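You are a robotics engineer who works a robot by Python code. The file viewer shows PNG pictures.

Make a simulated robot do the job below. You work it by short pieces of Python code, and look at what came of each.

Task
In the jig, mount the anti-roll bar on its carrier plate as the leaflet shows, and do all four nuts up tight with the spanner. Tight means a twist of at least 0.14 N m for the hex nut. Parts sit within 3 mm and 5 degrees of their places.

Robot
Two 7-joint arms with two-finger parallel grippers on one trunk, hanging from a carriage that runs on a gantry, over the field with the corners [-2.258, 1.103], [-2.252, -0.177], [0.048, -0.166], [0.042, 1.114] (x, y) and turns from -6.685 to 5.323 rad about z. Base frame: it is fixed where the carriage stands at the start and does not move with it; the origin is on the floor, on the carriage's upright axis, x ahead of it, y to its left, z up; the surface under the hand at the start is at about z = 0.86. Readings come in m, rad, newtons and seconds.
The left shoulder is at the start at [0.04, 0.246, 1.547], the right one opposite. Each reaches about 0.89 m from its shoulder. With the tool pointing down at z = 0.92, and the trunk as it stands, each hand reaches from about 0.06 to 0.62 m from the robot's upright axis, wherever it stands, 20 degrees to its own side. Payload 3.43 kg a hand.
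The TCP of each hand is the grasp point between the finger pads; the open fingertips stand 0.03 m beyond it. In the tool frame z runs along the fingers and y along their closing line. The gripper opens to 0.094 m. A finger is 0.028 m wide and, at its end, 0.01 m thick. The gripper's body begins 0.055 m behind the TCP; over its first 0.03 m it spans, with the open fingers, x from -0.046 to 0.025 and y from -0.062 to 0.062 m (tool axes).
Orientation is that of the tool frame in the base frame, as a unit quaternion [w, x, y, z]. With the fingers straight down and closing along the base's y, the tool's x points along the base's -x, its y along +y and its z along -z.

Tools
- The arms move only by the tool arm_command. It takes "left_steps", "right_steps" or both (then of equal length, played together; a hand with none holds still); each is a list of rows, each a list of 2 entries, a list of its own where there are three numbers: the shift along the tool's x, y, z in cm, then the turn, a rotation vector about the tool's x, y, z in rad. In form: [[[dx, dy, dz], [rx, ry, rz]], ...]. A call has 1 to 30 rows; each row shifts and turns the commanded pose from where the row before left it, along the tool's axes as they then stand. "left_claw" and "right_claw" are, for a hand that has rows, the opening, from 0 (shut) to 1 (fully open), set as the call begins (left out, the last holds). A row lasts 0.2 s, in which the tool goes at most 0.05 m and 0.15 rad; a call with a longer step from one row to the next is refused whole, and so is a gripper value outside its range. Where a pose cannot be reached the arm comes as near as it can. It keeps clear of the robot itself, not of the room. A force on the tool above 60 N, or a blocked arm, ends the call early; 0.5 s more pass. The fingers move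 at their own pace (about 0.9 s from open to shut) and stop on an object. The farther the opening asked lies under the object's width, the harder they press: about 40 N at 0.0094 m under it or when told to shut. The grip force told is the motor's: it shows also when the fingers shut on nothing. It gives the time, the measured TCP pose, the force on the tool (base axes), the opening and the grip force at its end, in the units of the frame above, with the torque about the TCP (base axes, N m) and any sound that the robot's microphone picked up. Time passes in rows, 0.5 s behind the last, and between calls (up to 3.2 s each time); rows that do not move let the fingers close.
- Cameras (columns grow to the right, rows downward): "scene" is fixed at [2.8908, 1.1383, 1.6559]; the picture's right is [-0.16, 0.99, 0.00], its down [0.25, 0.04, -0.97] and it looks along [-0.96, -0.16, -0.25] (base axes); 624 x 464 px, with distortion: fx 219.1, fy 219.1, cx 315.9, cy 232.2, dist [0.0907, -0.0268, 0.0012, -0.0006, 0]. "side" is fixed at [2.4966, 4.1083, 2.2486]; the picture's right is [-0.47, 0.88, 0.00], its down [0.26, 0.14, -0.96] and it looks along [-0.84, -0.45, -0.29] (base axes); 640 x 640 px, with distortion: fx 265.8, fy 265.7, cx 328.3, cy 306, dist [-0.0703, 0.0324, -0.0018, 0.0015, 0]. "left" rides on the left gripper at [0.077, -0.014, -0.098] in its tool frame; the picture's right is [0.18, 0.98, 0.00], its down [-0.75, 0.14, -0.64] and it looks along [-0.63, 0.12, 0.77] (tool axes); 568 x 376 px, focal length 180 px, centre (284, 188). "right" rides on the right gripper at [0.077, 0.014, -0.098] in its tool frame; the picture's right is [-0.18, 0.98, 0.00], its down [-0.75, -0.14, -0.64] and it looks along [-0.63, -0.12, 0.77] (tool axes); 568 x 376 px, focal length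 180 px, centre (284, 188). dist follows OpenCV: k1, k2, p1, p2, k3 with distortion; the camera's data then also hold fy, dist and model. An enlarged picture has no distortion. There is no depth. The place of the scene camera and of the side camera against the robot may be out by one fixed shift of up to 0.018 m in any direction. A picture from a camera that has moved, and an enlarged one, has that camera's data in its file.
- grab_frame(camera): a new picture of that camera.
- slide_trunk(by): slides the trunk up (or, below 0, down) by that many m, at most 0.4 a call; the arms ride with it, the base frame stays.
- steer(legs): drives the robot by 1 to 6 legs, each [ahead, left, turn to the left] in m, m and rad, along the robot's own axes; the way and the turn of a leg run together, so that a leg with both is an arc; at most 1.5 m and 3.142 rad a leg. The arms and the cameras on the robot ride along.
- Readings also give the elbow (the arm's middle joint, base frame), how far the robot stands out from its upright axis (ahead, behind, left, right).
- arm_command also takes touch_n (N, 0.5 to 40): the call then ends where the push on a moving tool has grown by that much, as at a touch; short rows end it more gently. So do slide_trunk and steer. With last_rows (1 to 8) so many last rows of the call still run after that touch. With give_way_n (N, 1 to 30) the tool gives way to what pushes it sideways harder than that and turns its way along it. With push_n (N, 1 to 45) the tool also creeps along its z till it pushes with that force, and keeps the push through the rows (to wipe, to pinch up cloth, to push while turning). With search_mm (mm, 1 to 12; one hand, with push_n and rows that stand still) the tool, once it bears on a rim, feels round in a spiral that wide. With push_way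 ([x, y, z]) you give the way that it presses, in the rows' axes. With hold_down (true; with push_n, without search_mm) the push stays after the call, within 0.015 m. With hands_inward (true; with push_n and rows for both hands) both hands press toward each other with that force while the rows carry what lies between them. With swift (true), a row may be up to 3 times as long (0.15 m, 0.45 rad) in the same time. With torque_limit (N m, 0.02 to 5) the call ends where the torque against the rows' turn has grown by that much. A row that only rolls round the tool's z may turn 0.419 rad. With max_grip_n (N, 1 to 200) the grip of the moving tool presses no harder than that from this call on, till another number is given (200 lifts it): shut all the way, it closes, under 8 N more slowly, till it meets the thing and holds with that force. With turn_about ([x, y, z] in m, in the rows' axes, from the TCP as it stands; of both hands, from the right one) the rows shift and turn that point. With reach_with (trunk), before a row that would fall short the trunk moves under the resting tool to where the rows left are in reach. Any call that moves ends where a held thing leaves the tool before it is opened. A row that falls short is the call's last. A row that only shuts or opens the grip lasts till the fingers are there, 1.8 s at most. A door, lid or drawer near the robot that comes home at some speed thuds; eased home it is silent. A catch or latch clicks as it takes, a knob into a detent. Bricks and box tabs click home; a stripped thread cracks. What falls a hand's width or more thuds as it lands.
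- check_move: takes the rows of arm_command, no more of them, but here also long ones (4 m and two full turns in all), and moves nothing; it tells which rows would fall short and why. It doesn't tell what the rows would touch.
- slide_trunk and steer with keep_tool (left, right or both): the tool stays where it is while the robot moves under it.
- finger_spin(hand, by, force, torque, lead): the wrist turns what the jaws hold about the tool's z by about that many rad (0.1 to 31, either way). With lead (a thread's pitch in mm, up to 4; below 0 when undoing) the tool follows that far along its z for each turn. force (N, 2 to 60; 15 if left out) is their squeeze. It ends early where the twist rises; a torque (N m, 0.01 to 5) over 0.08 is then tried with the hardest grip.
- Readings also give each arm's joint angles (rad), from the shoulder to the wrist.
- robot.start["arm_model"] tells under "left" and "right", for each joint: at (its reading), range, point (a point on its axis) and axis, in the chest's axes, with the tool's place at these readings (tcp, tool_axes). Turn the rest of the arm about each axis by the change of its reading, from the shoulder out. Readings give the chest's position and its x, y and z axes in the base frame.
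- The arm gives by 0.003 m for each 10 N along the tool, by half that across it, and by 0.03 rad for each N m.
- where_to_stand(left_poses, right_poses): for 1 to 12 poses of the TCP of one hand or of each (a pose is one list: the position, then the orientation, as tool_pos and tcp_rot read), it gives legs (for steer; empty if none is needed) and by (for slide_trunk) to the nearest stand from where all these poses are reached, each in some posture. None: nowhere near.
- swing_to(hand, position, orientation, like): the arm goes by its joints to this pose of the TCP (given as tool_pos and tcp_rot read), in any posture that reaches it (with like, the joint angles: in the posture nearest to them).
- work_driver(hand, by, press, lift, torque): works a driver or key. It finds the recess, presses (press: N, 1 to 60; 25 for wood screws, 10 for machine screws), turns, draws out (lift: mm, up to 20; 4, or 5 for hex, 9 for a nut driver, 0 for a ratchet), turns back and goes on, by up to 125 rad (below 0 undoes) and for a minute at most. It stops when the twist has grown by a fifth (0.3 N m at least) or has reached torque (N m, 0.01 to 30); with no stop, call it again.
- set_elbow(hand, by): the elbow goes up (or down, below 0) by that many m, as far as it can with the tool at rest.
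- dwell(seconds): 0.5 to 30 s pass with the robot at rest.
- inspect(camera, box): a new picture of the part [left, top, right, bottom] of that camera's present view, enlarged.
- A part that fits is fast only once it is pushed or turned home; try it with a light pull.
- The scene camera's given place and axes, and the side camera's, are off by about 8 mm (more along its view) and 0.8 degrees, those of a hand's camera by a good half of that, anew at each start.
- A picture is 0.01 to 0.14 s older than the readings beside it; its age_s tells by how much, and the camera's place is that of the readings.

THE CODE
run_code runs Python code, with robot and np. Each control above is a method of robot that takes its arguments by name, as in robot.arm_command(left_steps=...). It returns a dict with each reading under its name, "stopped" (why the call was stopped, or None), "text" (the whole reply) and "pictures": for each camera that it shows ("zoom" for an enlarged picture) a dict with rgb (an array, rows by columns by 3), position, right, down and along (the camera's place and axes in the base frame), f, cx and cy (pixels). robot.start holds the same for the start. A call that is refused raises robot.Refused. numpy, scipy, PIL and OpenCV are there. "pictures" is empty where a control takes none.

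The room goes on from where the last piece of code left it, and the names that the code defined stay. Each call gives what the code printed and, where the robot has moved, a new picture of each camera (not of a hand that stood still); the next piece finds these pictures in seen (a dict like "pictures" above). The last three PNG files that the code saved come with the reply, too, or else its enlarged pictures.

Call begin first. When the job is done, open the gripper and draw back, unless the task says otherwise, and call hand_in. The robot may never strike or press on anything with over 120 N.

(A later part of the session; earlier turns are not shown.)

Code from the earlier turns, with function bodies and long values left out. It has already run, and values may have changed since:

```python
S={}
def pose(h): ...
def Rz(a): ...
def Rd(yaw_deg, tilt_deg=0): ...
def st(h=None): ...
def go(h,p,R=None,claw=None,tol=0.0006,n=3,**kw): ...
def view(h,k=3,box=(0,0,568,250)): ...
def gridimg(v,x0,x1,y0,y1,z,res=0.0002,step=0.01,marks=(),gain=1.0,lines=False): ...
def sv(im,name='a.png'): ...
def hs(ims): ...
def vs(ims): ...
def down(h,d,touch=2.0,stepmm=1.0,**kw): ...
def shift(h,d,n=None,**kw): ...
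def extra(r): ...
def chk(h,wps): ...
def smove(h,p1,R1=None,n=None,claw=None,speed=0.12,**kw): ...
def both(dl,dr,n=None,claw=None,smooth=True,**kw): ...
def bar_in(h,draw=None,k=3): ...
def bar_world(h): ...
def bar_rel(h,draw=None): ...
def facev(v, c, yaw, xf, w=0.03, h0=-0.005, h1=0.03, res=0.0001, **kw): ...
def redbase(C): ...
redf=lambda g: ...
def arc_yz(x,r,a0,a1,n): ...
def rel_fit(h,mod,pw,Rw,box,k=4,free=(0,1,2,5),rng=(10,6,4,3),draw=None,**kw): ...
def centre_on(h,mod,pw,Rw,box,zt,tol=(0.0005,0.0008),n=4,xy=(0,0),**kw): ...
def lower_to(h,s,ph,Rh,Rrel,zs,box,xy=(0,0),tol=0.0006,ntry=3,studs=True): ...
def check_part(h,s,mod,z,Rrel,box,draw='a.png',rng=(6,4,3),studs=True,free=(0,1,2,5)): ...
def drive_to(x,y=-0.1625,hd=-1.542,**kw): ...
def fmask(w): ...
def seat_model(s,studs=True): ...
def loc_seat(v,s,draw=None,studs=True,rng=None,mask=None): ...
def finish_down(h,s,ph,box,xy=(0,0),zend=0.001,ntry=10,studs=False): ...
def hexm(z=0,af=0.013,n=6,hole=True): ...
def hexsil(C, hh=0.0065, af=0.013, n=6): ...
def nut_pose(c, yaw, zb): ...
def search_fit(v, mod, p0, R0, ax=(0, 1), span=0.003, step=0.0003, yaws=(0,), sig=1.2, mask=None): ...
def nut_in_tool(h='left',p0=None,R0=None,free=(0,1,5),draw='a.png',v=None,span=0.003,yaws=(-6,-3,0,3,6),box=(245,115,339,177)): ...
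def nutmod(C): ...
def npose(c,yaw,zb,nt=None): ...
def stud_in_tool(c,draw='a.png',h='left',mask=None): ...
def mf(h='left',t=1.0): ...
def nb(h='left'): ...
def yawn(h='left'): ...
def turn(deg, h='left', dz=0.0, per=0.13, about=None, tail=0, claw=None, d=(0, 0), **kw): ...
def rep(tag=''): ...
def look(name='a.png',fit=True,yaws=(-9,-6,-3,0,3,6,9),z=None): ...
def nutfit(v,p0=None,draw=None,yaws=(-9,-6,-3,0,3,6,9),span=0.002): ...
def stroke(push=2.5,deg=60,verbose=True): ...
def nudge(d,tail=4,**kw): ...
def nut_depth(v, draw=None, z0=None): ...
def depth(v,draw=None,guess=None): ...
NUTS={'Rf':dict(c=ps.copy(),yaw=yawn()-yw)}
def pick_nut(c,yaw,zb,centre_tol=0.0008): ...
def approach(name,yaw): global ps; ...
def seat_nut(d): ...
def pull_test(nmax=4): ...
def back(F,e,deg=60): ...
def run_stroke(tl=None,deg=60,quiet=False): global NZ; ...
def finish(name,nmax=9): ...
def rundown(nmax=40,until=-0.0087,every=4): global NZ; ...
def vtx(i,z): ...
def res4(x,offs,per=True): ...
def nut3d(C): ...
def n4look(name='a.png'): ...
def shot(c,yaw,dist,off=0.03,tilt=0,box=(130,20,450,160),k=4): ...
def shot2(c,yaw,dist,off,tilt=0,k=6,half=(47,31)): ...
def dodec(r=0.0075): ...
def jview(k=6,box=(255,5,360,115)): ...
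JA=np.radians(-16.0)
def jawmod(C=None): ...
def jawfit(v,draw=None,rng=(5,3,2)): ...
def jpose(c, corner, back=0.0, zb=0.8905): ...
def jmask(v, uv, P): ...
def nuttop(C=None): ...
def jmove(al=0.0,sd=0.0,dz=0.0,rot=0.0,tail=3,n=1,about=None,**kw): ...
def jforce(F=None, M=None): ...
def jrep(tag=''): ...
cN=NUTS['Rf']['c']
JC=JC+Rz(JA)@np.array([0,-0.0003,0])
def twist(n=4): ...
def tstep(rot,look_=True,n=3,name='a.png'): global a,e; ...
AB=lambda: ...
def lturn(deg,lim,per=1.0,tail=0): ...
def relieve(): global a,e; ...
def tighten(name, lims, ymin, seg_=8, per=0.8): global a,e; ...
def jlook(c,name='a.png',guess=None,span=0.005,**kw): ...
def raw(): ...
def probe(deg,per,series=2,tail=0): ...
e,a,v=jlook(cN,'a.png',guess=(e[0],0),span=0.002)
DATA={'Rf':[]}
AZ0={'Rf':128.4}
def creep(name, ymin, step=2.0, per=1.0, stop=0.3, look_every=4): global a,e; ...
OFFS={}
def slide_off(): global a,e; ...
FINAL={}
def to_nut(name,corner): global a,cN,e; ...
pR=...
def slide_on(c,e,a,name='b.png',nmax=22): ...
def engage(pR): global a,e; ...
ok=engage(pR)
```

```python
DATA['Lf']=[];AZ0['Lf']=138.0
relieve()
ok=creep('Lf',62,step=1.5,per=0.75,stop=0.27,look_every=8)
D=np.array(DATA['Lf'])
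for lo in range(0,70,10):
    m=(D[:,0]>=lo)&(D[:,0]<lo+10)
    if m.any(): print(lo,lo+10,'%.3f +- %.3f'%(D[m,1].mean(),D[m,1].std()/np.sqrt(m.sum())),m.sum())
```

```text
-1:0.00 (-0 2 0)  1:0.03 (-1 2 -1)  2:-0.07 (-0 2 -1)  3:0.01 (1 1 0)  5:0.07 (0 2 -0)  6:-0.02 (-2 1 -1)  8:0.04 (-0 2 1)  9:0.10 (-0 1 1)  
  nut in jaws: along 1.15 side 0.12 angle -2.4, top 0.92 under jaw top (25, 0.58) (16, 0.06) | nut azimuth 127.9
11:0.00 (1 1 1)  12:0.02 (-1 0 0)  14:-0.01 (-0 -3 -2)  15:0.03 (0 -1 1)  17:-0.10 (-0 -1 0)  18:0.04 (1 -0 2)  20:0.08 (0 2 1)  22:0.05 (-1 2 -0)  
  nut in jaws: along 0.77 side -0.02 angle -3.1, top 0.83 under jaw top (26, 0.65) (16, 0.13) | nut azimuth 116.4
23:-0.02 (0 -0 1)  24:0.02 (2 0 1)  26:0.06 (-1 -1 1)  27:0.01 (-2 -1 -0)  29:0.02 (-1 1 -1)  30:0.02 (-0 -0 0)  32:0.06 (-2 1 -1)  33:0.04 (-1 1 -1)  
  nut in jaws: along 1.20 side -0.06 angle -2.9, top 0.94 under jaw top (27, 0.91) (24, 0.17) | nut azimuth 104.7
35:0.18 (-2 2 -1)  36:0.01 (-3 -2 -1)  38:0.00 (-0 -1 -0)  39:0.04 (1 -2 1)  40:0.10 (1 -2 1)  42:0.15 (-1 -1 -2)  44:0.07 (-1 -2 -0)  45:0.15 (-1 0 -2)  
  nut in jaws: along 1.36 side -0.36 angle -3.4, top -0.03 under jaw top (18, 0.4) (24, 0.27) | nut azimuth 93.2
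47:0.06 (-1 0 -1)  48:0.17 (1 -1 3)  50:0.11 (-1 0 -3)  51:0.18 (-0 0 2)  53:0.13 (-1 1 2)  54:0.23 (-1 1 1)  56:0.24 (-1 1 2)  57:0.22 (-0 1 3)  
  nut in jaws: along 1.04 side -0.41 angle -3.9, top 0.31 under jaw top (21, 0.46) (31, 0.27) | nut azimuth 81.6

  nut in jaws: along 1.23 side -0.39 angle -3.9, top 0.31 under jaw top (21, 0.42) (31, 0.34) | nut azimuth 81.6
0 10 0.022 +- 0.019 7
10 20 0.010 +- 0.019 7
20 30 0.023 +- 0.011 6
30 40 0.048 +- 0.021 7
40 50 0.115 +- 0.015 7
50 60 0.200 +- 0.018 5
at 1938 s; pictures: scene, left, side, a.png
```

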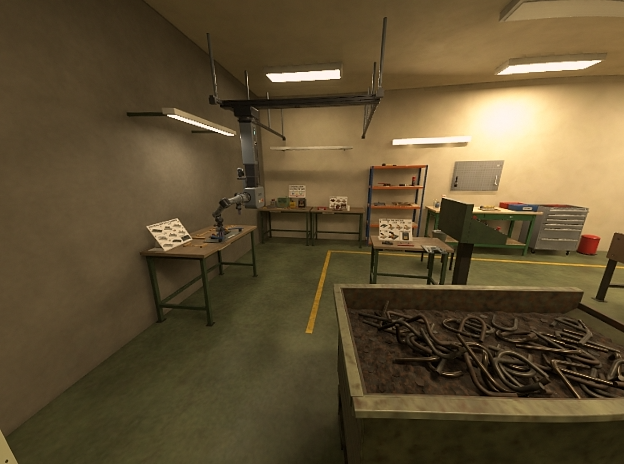

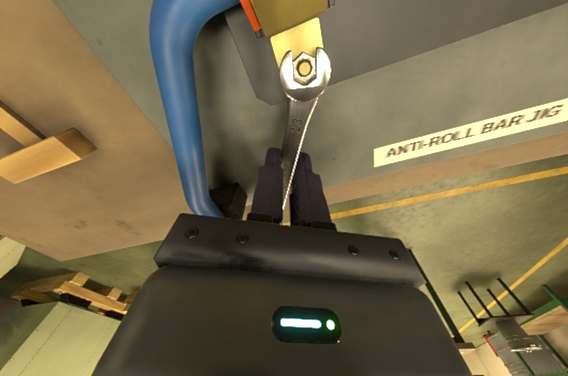

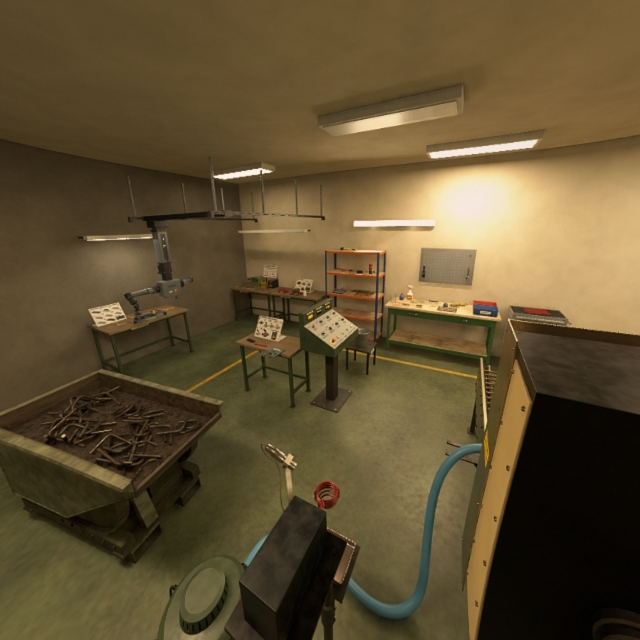

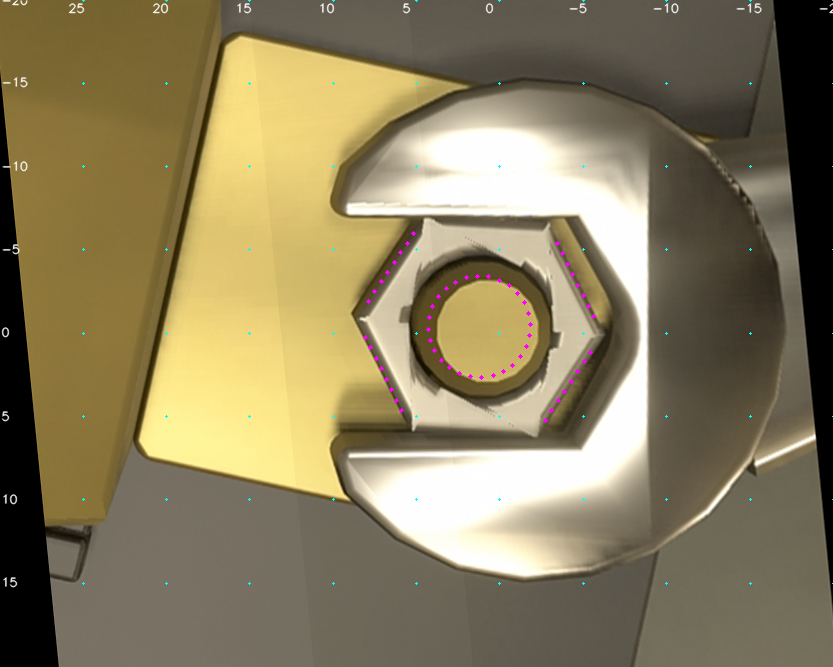

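```python
n0=len(DATA['Lf'])
ok=creep('Lf',59.0,step=0.4,per=0.2,stop=0.32,look_every=20)
D=np.array(DATA['Lf'][n0:]);print(D[:,1].mean(),np.median(D[:,1]),len(D))
```

```text
57:0.13 (0 -0 -0)  57:0.13 (1 1 1)  58:0.20 (-1 1 -0)  59:0.19 (-1 2 -1)  59:0.06 (1 0 1)  59:0.18 (1 0 -0)  60:0.10 (-1 -2 -1)  
  nut in jaws: along 1.08 side -0.26 angle -3.0, top 1.03 under jaw top (24, 0.44) (30, 0.32) | nut azimuth 78.2
0.14217529659474304 0.13073047873165283 7
at 1942 s; pictures: scene, left, side, a.png
```

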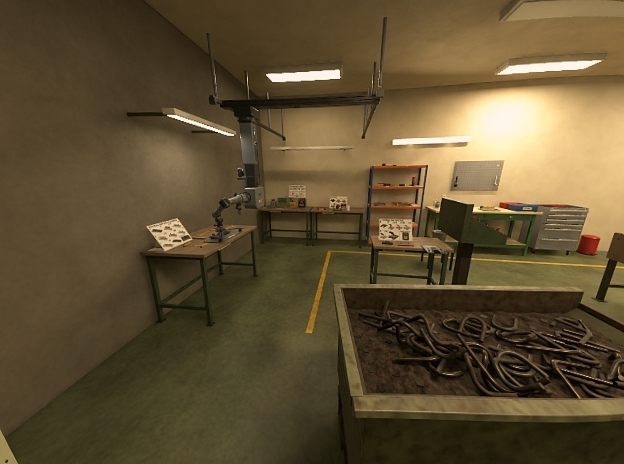

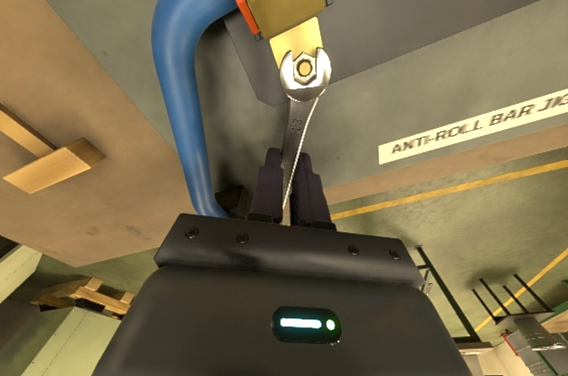

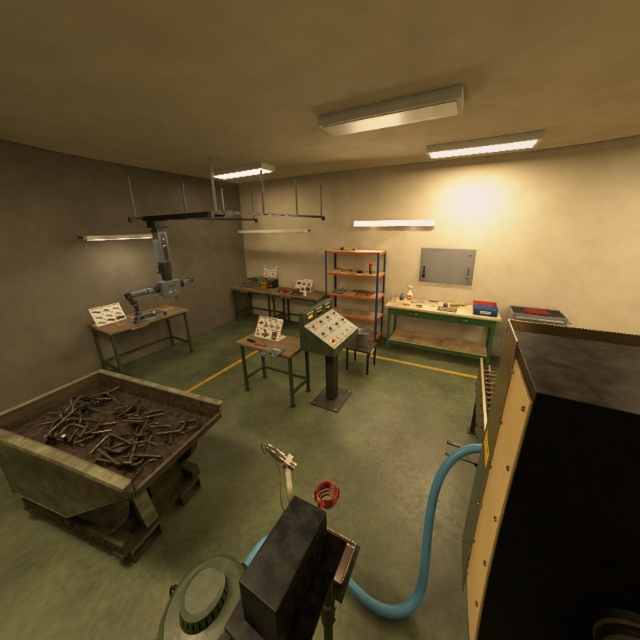

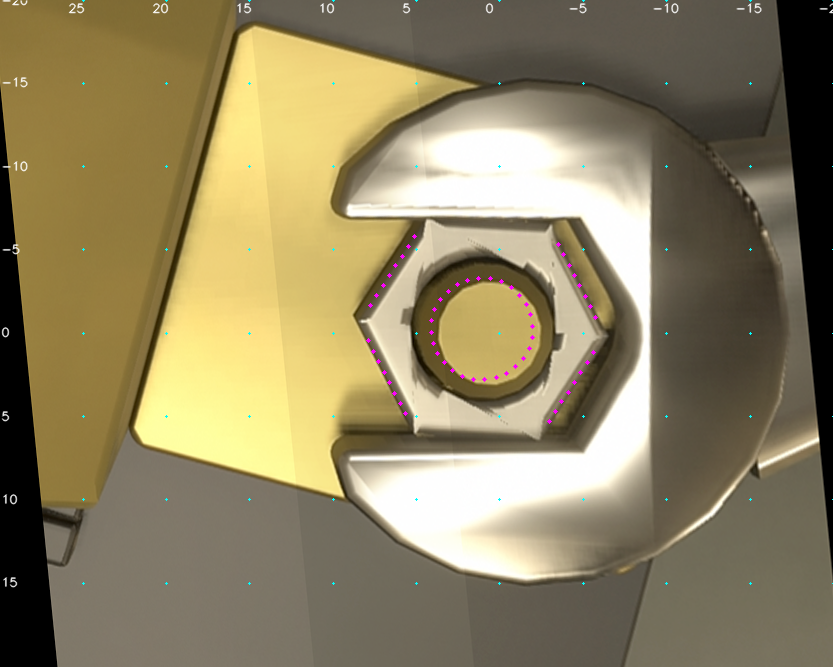

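```python
FINAL['Lf']=slide_off();print(FINAL)
if FINAL['Lf'] is not None:
    p0,R0=pose('left');r=smove('left',[0.42,-0.50,1.03],R0)
    drive_to(-0.12)
    for y_,q_ in[(140,[0.30,-0.52,1.03]),(-140,[0.36,-0.56,1.03]),(-80,[0.43,-0.60,1.03])]:
        r=smove('left',q_,Rd(y_))
        if r['short'] or r['stopped']: break
    st('left');print(S['left_joint angles'])
    pR=to_nut('Lr',NUTS['Lr']['yaw']+60);print(S['left_joint angles'])
```

```text
eased F along -0.00 side 0.17 down -0.18 twist 0.012 M [0.01, -0.02, 0.0] yaw 62.0 z 0.9179 open 0.013
  nut in jaws: along 1.75 side -0.10 angle -0.3, top 1.20 under jaw top (23, 0.4) (14, 0.25) | nut azimuth 78.3
out F along 0.58 side -0.98 down 0.28 twist -0.027 M [-0.05, -0.02, 0.05] yaw 62.3 z 0.9171 open 0.013
out F along 0.12 side 0.62 down -0.02 twist 0.020 M [0.02, 0.01, -0.02] yaw 62.1 z 0.9162 open 0.013
out F along -0.13 side 0.93 down -0.03 twist 0.016 M [-0.02, 0.0, -0.05] yaw 62.1 z 0.9162 open 0.013
out F along 0.34 side 0.11 down -0.37 twist 0.032 M [0.02, -0.01, 0.03] yaw 62.1 z 0.9163 open 0.013
{'Rf': np.float64(63.703598007637055), 'Lf': np.float64(78.31463136624258)}
robot at [-0.1228, -0.1656, -1.527]
left p [ 0.4269 -0.6004  1.0294] yaw -80.02 z [-0.0002  0.0028 -1.    ] F [0.5, 0.1, -0.7] M [0.0, -0.02, -0.04] open 0.013 grip 39.7
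  t 1964.1 stopped None
[1.347, 1.236, -1.491, 1.408, -1.431, -0.051, 1.873]
every row is in reach
[1.325, 1.045, -1.677, 0.908, -1.237, 0.096, 2.18]
at 1967 s; pictures: scene, right, left, side, b.png, c.png
```

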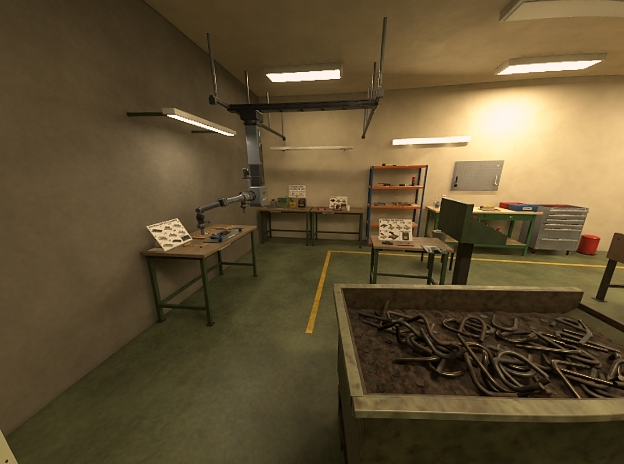

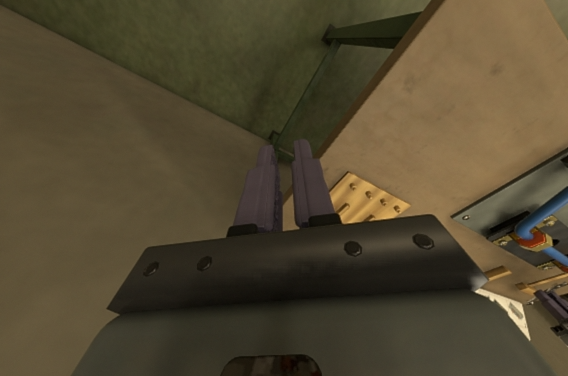

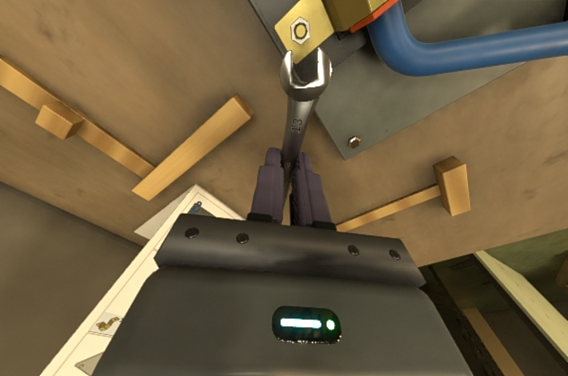

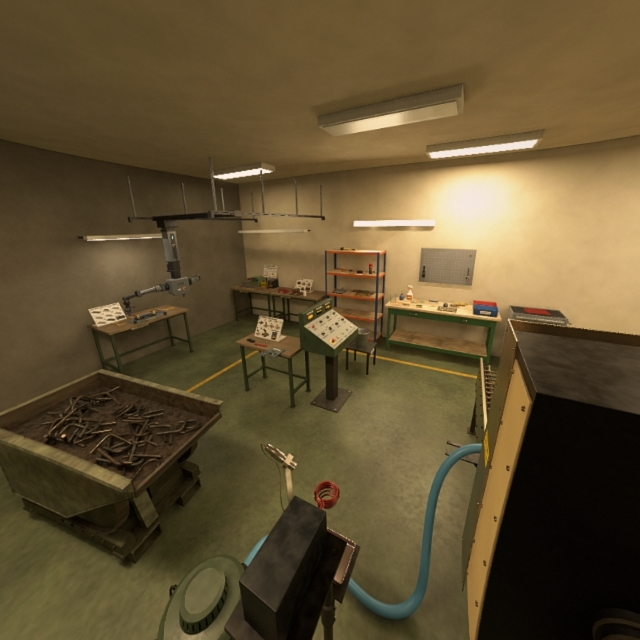

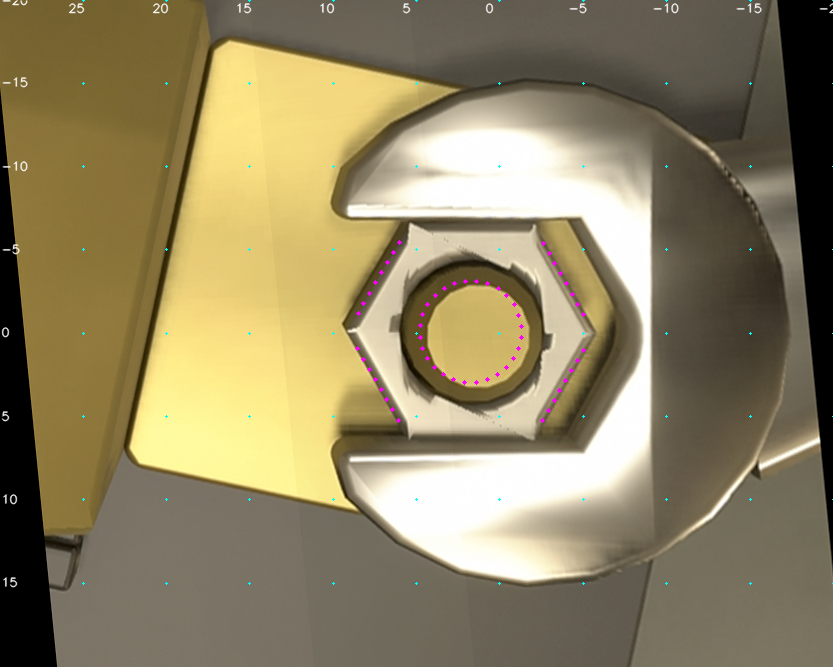

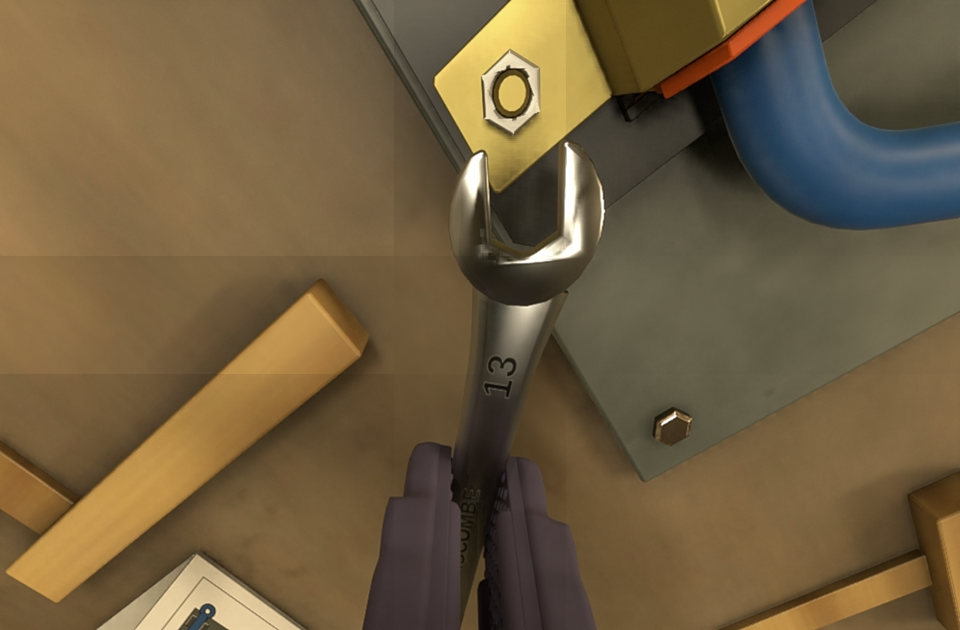

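```python
vA=view('left',k=4,box=(120,60,300,220))
r=shift('left',[-0.05,0.0,0.0],n=4)
vB=view('left',k=4,box=(160,60,340,220))
r=shift('left',[0.05,0.0,0.0],n=4)
ims=[]
for z in(0.865,0.875,0.885):
    A=gridimg(vA,0.38,0.48,-0.72,-0.61,z,0.00025,step=0.01);B=gridimg(vB,0.38,0.48,-0.72,-0.61,z,0.00025,step=0.01)
    ims.append(vs([A,B]))
sv(hs(ims),'a.png')
```

```text
at 1969 s; pictures: scene, side, a.png
```

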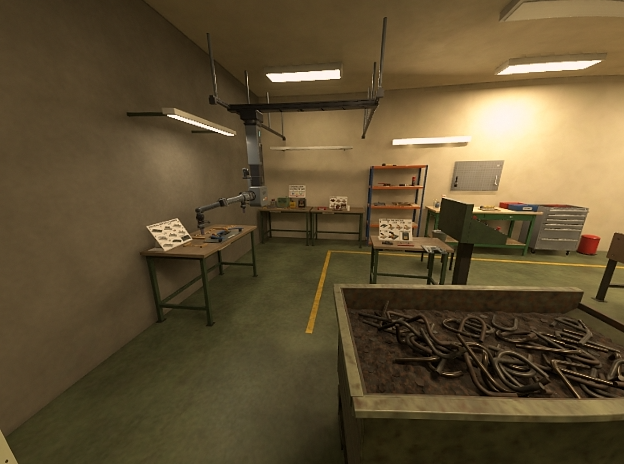

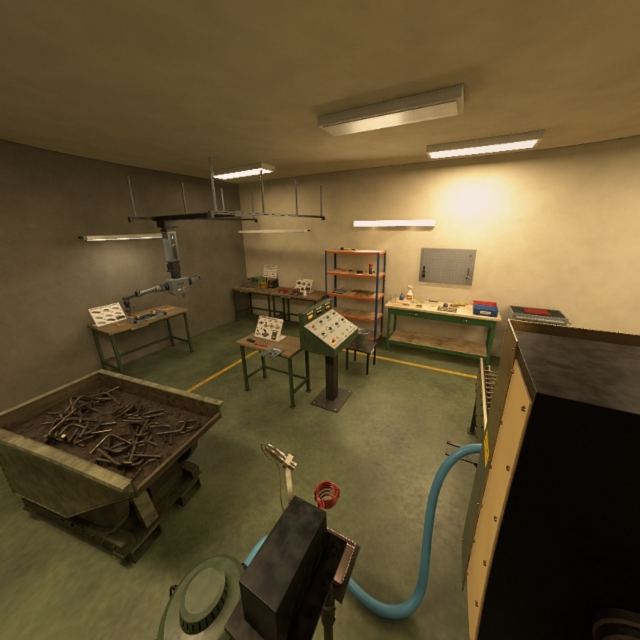

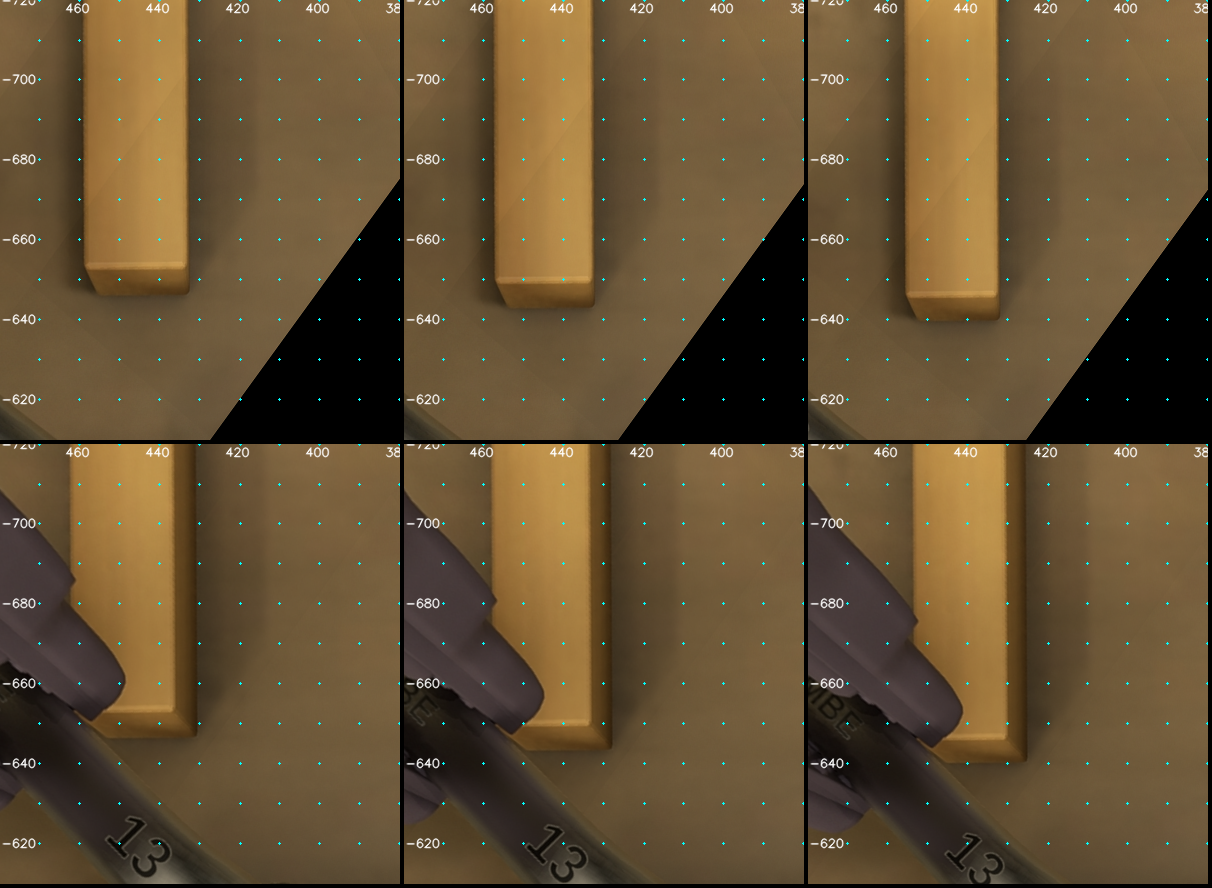

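```python
def creep(name,ymin,step=1.5,per=0.75,stop=0.215,look_every=8,navg=4):
    global e,a
    i=0;res='swing'
    while True:
        room=((yawn()-ymin+180)%360)-180
        if room<0.8: break
        f=raw()[0] if i else np.zeros(3)
        al=float(np.clip(0.4*(e[0]-0.0009),-0.0004,0.0004)) if i%look_every==0 else 0
        dz=float(np.clip(0.4*(e[2]-0.0007),-0.0004,0.0004)) if i%look_every==0 else 0
        d=min(step,room)
        r=jmove(al+float(np.clip(0.00003*f[0],-0.0001,0.0001)),float(np.clip(0.00006*f[1],-0.0002,0.0002)),dz+float(np.clip(0.00004*f[2],-0.0001,0.0001)),rot=d,n=int(np.ceil(d/per-1e-6)),tail=0,about=AB())
        f,tq=raw();az=yawn()+16+3.2;dl=(AZ0[name]-az+180)%360-180+OFFS.get(name,0)
        DATA[name].append((dl,tq));print('%.0f:%.2f'%(dl,tq),'(%.0f %.0f %.0f)'%tuple(f),end='  ')
        if r['stopped'] or r['short'] or 'crack' in r['text'].lower(): print(r['text']);return 'stopped'
        if np.linalg.norm(f)>9: print('force');return 'force'
        if len(DATA[name])>=navg and np.mean([t for _,t in DATA[name][-navg:]])>stop: res='tight';break
        i+=1
        if i%look_every==0: print();e,a,v=jlook(cN,'a.png',guess=(e[0],0),span=0.002)
    print();e,a,v=jlook(cN,'a.png',guess=(e[0],0),span=0.002)
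    D=np.array(DATA[name])
    for lo in range(0,90,10):
        m=(D[:,0]>=lo)&(D[:,0]<lo+10)
        if m.any(): print(lo,lo+10,'%.3f +- %.3f'%(D[m,1].mean(),D[m,1].std()/np.sqrt(m.sum())),m.sum())
    return res
ok=engage(pR);print(ok)
if ok:
    DATA['Lr']=[];AZ0['Lr']=-30.3;relieve()
    res=creep('Lr',-120);print(res)
```

```text
nut in jaws: along 18.59 side -1.82 angle 0.1, top 10.22 under jaw top (26, 0.52) (16, 0.03) | nut azimuth -30.0
 F along 0.36 side -0.25 down 0.30 twist -0.033 M [0.02, 0.01, -0.01] yaw -45.9 z 0.9181 open 0.013
  nut in jaws: along 15.90 side 1.55 angle 0.1, top 2.82 under jaw top (25, 0.55) (23, 0.28) | nut azimuth -30.0
 F along 0.15 side -0.06 down -0.02 twist -0.037 M [-0.01, -0.04, -0.03] yaw -45.9 z 0.9167 open 0.013
  nut in jaws: along 16.35 side 0.82 angle 0.2, top 1.15 under jaw top (28, 0.62) (15, 0.07) | nut azimuth -30.1
step 1.4 0.6 F along 0.01 side 0.11 down -0.27 twist 0.007 M [-0.01, -0.02, 0.0] yaw -45.9 z 0.9168 open 0.013
  nut in jaws: along 15.39 side 1.31 angle 0.3, top 0.52 under jaw top (18, 0.29) (9, 0.06) | nut azimuth -30.2
step 0.0 0.9 F along -0.11 side 0.33 down -0.28 twist -0.026 M [-0.02, -0.02, -0.05] yaw -45.9 z 0.917 open 0.013
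  nut in jaws: along 15.72 side -0.20 angle 0.1, top 1.05 under jaw top (18, 0.3) (16, 0.07) | nut azimuth -30.0
step 1.2 0.0 F along -0.47 side -0.35 down 0.00 twist -0.016 M [0.01, 0.01, 0.0] yaw -45.9 z 0.9166 open 0.013
  nut in jaws: along 14.34 side -0.36 angle 0.1, top 0.86 under jaw top (21, 0.52) (12, 0.15) | nut azimuth -30.0
step 1.2 -0.2 F along 0.26 side 0.96 down 0.14 twist -0.019 M [-0.02, -0.05, -0.08] yaw -46.1 z 0.9188 open 0.013
  nut in jaws: along 12.52 side 0.26 angle 0.0, top 2.22 under jaw top (20, 0.36) (17, 0.08) | nut azimuth -30.1
step 1.2 0.2 F along -0.20 side 0.53 down -0.10 twist 0.020 M [-0.01, 0.01, -0.02] yaw -45.9 z 0.9172 open 0.013
  nut in jaws: along 10.79 side 0.24 angle 0.2, top 1.13 under jaw top (18, 0.5) (16, 0.09) | nut azimuth -30.1
step 1.3 0.1 F along -0.20 side 0.51 down 0.08 twist -0.012 M [0.0, 0.02, -0.05] yaw -45.9 z 0.9161 open 0.013
  nut in jaws: along 9.79 side 0.12 angle 0.1, top 0.73 under jaw top (19, 0.65) (24, 0.22) | nut azimuth -30.0
step 2.5 0.1 F along -0.09 side 0.27 down 0.06 twist -0.030 M [0.0, 0.02, -0.05] yaw -45.9 z 0.9161 open 0.013
  nut in jaws: along 6.70 side -0.01 angle 0.3, top 0.63 under jaw top (21, 0.92) (31, 0.49) | nut azimuth -30.2
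step 2.5 0.0 F along -0.09 side -0.27 down 0.02 twist 0.003 M [0.0, -0.02, 0.02] yaw -45.9 z 0.9167 open 0.013
  nut in jaws: along 3.69 side -0.19 angle 0.2, top 0.95 under jaw top (21, 0.45) (28, 0.45) | nut azimuth -30.1
step 2.5 -0.0 F along -0.14 side -0.06 down 0.27 twist 0.048 M [0.01, 0.0, 0.05] yaw -45.9 z 0.9165 open 0.013
  nut in jaws: along 2.30 side -0.25 angle 0.4, top 0.54 under jaw top (19, 0.58) (27, 0.45) | nut azimuth -30.3
step 1.5 -0.0 F along 0.21 side -0.52 down 0.17 twist 0.061 M [-0.01, 0.01, 0.1] yaw -45.9 z 0.9155 open 0.013
  nut in jaws: along 0.72 side -0.36 angle 2.5, top -0.13 under jaw top (16, 0.27) (23, 0.55) | nut azimuth -32.4
True
-2:-0.03 (0 -1 0)  -1:-0.05 (-0 -1 -1)  1:0.02 (-0 0 0)  2:-0.02 (1 1 -1)  4:-0.01 (1 1 0)  5:-0.01 (0 -1 -1)  7:0.03 (-0 1 -0)  9:-0.11 (0 -1 -0)  
  nut in jaws: along 1.42 side -0.07 angle -1.6, top 0.81 under jaw top (19, 0.74) (24, 0.39) | nut azimuth -40.4
10:0.06 (-0 0 0)  12:-0.00 (0 1 1)  13:0.03 (0 2 1)  14:0.02 (-1 2 1)  16:0.02 (-0 3 -0)  17:0.01 (-0 1 -0)  19:-0.01 (2 1 -1)  21:-0.04 (-1 1 0)  
  nut in jaws: along 1.05 side 0.08 angle -2.5, top 0.50 under jaw top (18, 0.43) (21, 0.16) | nut azimuth -51.5
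22:-0.03 (-2 1 -1)  23:-0.06 (-2 -1 0)  25:0.04 (-1 -0 0)  26:0.05 (-1 -1 0)  28:0.06 (-1 -0 1)  29:0.07 (-0 -1 2)  31:0.16 (1 0 0)  32:0.08 (2 1 0)  
  nut in jaws: along 0.86 side -0.04 angle -3.2, top 0.10 under jaw top (19, 0.27) (20, 0.12) | nut azimuth -62.8
34:-0.02 (2 -1 1)  35:0.12 (-1 1 -0)  37:0.12 (2 1 -2)  38:-0.03 (2 -2 -0)  40:0.14 (1 0 2)  41:0.17 (0 0 2)  43:0.20 (0 1 1)  44:0.10 (1 1 1)  
  nut in jaws: along 0.99 side -0.17 angle -3.1, top 0.75 under jaw top (24, 0.42) (24, 0.15) | nut azimuth -74.9
46:0.14 (-0 1 1)  48:0.07 (0 -1 1)  49:0.16 (1 1 3)  51:0.05 (1 1 -1)  52:0.09 (0 1 -1)  53:0.16 (0 0 0)  55:0.17 (2 -0 -1)  57:0.18 (1 3 0)  
  nut in jaws: along 1.25 side -0.15 angle -3.6, top 0.66 under jaw top (21, 0.28) (30, 0.28) | nut azimuth -86.5
58:0.11 (1 -0 -0)  60:0.23 (1 0 -1)  61:0.22 (-2 1 -0)  63:0.02 (-0 -1 -2)  64:0.24 (-1 0 -0)  66:0.01 (-1 -2 -1)  67:0.30 (-1 -1 1)  68:0.05 (-2 -2 -1)  
  nut in jaws: along 1.23 side -0.56 angle -3.8, top 0.01 under jaw top (21, 0.53) (26, 0.49) | nut azimuth -98.2
70:0.33 (-2 -1 -0)  70:0.24 (-3 -2 -2)  
  nut in jaws: along 1.09 side -0.50 angle -3.9, top 0.64 under jaw top (28, 0.62) (16, 0.11) | nut azimuth -100.1
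0 10 -0.006 +- 0.018 7
10 20 0.011 +- 0.005 6
20 30 0.012 +- 0.019 7
30 40 0.081 +- 0.026 7
40 50 0.139 +- 0.018 6
50 60 0.142 +- 0.022 7
60 70 0.168 +- 0.048 7
70 80 0.237 +- 0.000 1
tight
at 2022 s; pictures: scene, left, side, b.png, a.png
```

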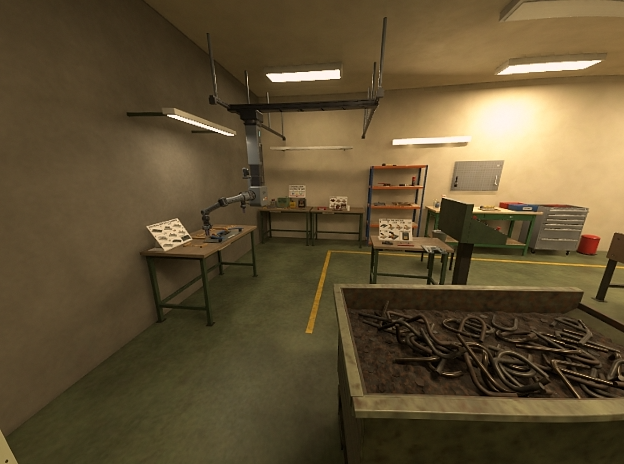

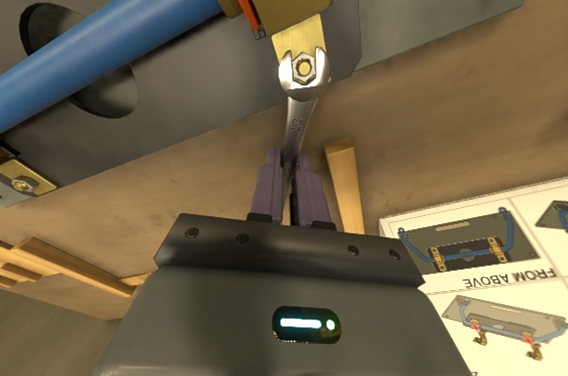

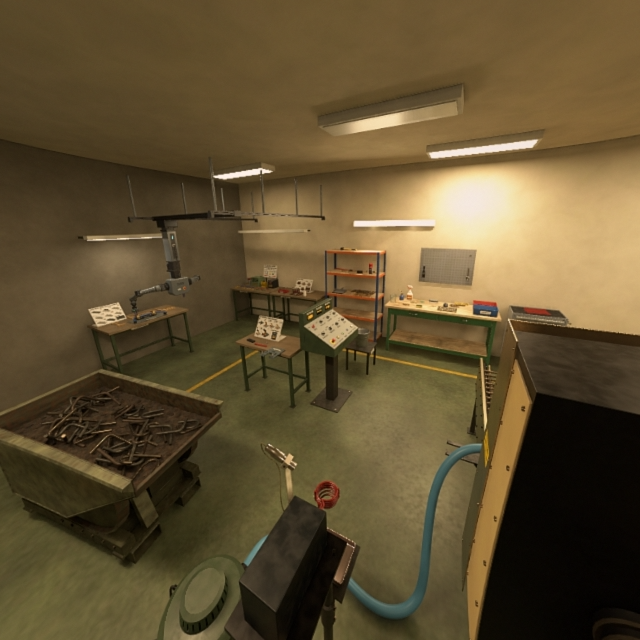

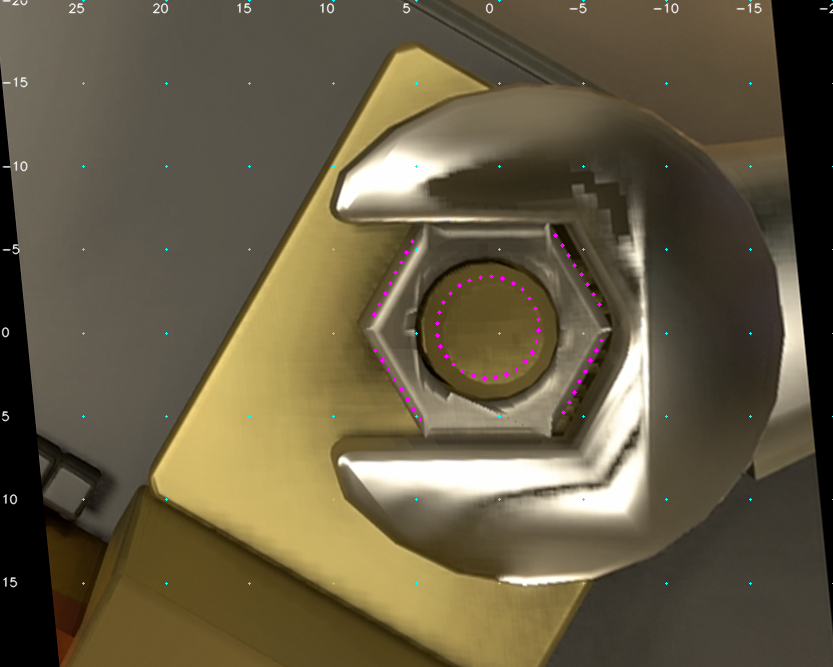

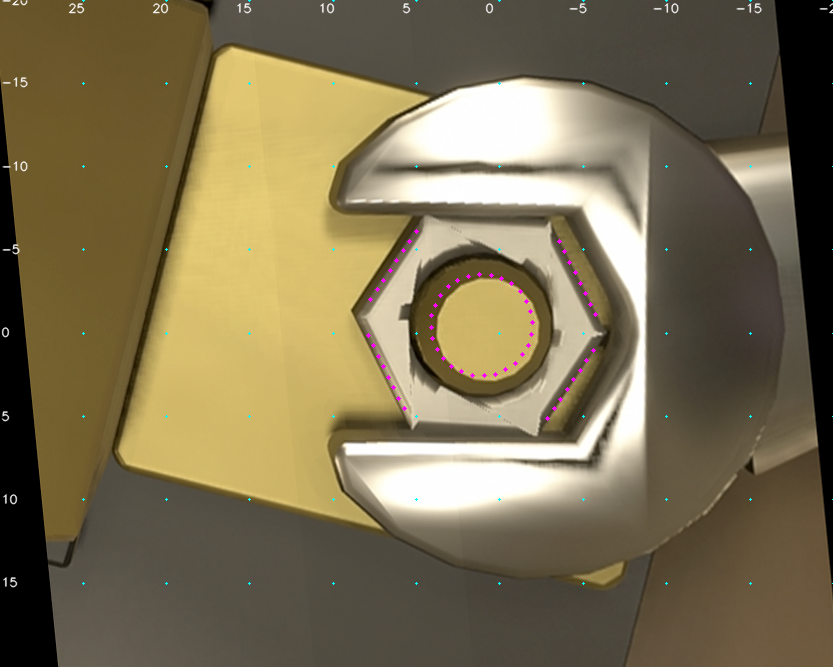

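```python
FINAL['Lr']=slide_off();print(FINAL)
if FINAL['Lr'] is not None:
    p0,R0=pose('left');r=smove('left',p0+[0,0.02,0.03],Rd(-90))
    drive_to(-0.34);st('left')
    pR=to_nut('Rr',NUTS['Rr']['yaw']+60);print(S['left_joint angles'])
```

```text
eased F along -1.47 side -0.23 down 0.24 twist -0.001 M [-0.01, -0.01, -0.01] yaw -117.1 z 0.9146 open 0.013
  nut in jaws: along 0.79 side -0.32 angle -1.7, top -0.54 under jaw top (19, 0.26) (30, 0.43) | nut azimuth -99.4
out F along 0.21 side -1.29 down 0.12 twist -0.022 M [-0.01, 0.03, 0.07] yaw -116.5 z 0.9163 open 0.013
out F along -0.18 side -0.71 down -0.32 twist 0.044 M [0.01, 0.02, 0.09] yaw -116.5 z 0.9177 open 0.013
out F along 0.29 side 0.61 down 0.07 twist -0.003 M [-0.04, 0.03, -0.04] yaw -116.7 z 0.9175 open 0.013
out F along -0.03 side 0.13 down -0.19 twist 0.029 M [0.05, -0.01, 0.02] yaw -116.7 z 0.9171 open 0.013
{'Rf': np.float64(63.703598007637055), 'Lf': np.float64(78.31463136624258), 'Lr': np.float64(-99.36012939253642)}
robot at [-0.3467, -0.1658, -1.538]
left p [ 0.1728 -0.6386  1.0275] yaw -90.24 z [ 0.0028 -0.     -1.    ] F [-0.6, 0.2, -0.6] M [0.02, -0.01, 0.01] open 0.013 grip 40.4
  t 2034.6 stopped None
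every row is in reach
[1.328, 1.052, -1.705, 1.073, -1.208, 0.059, 2.183]
at 2037 s; pictures: scene, right, left, side, b.png, c.png
```

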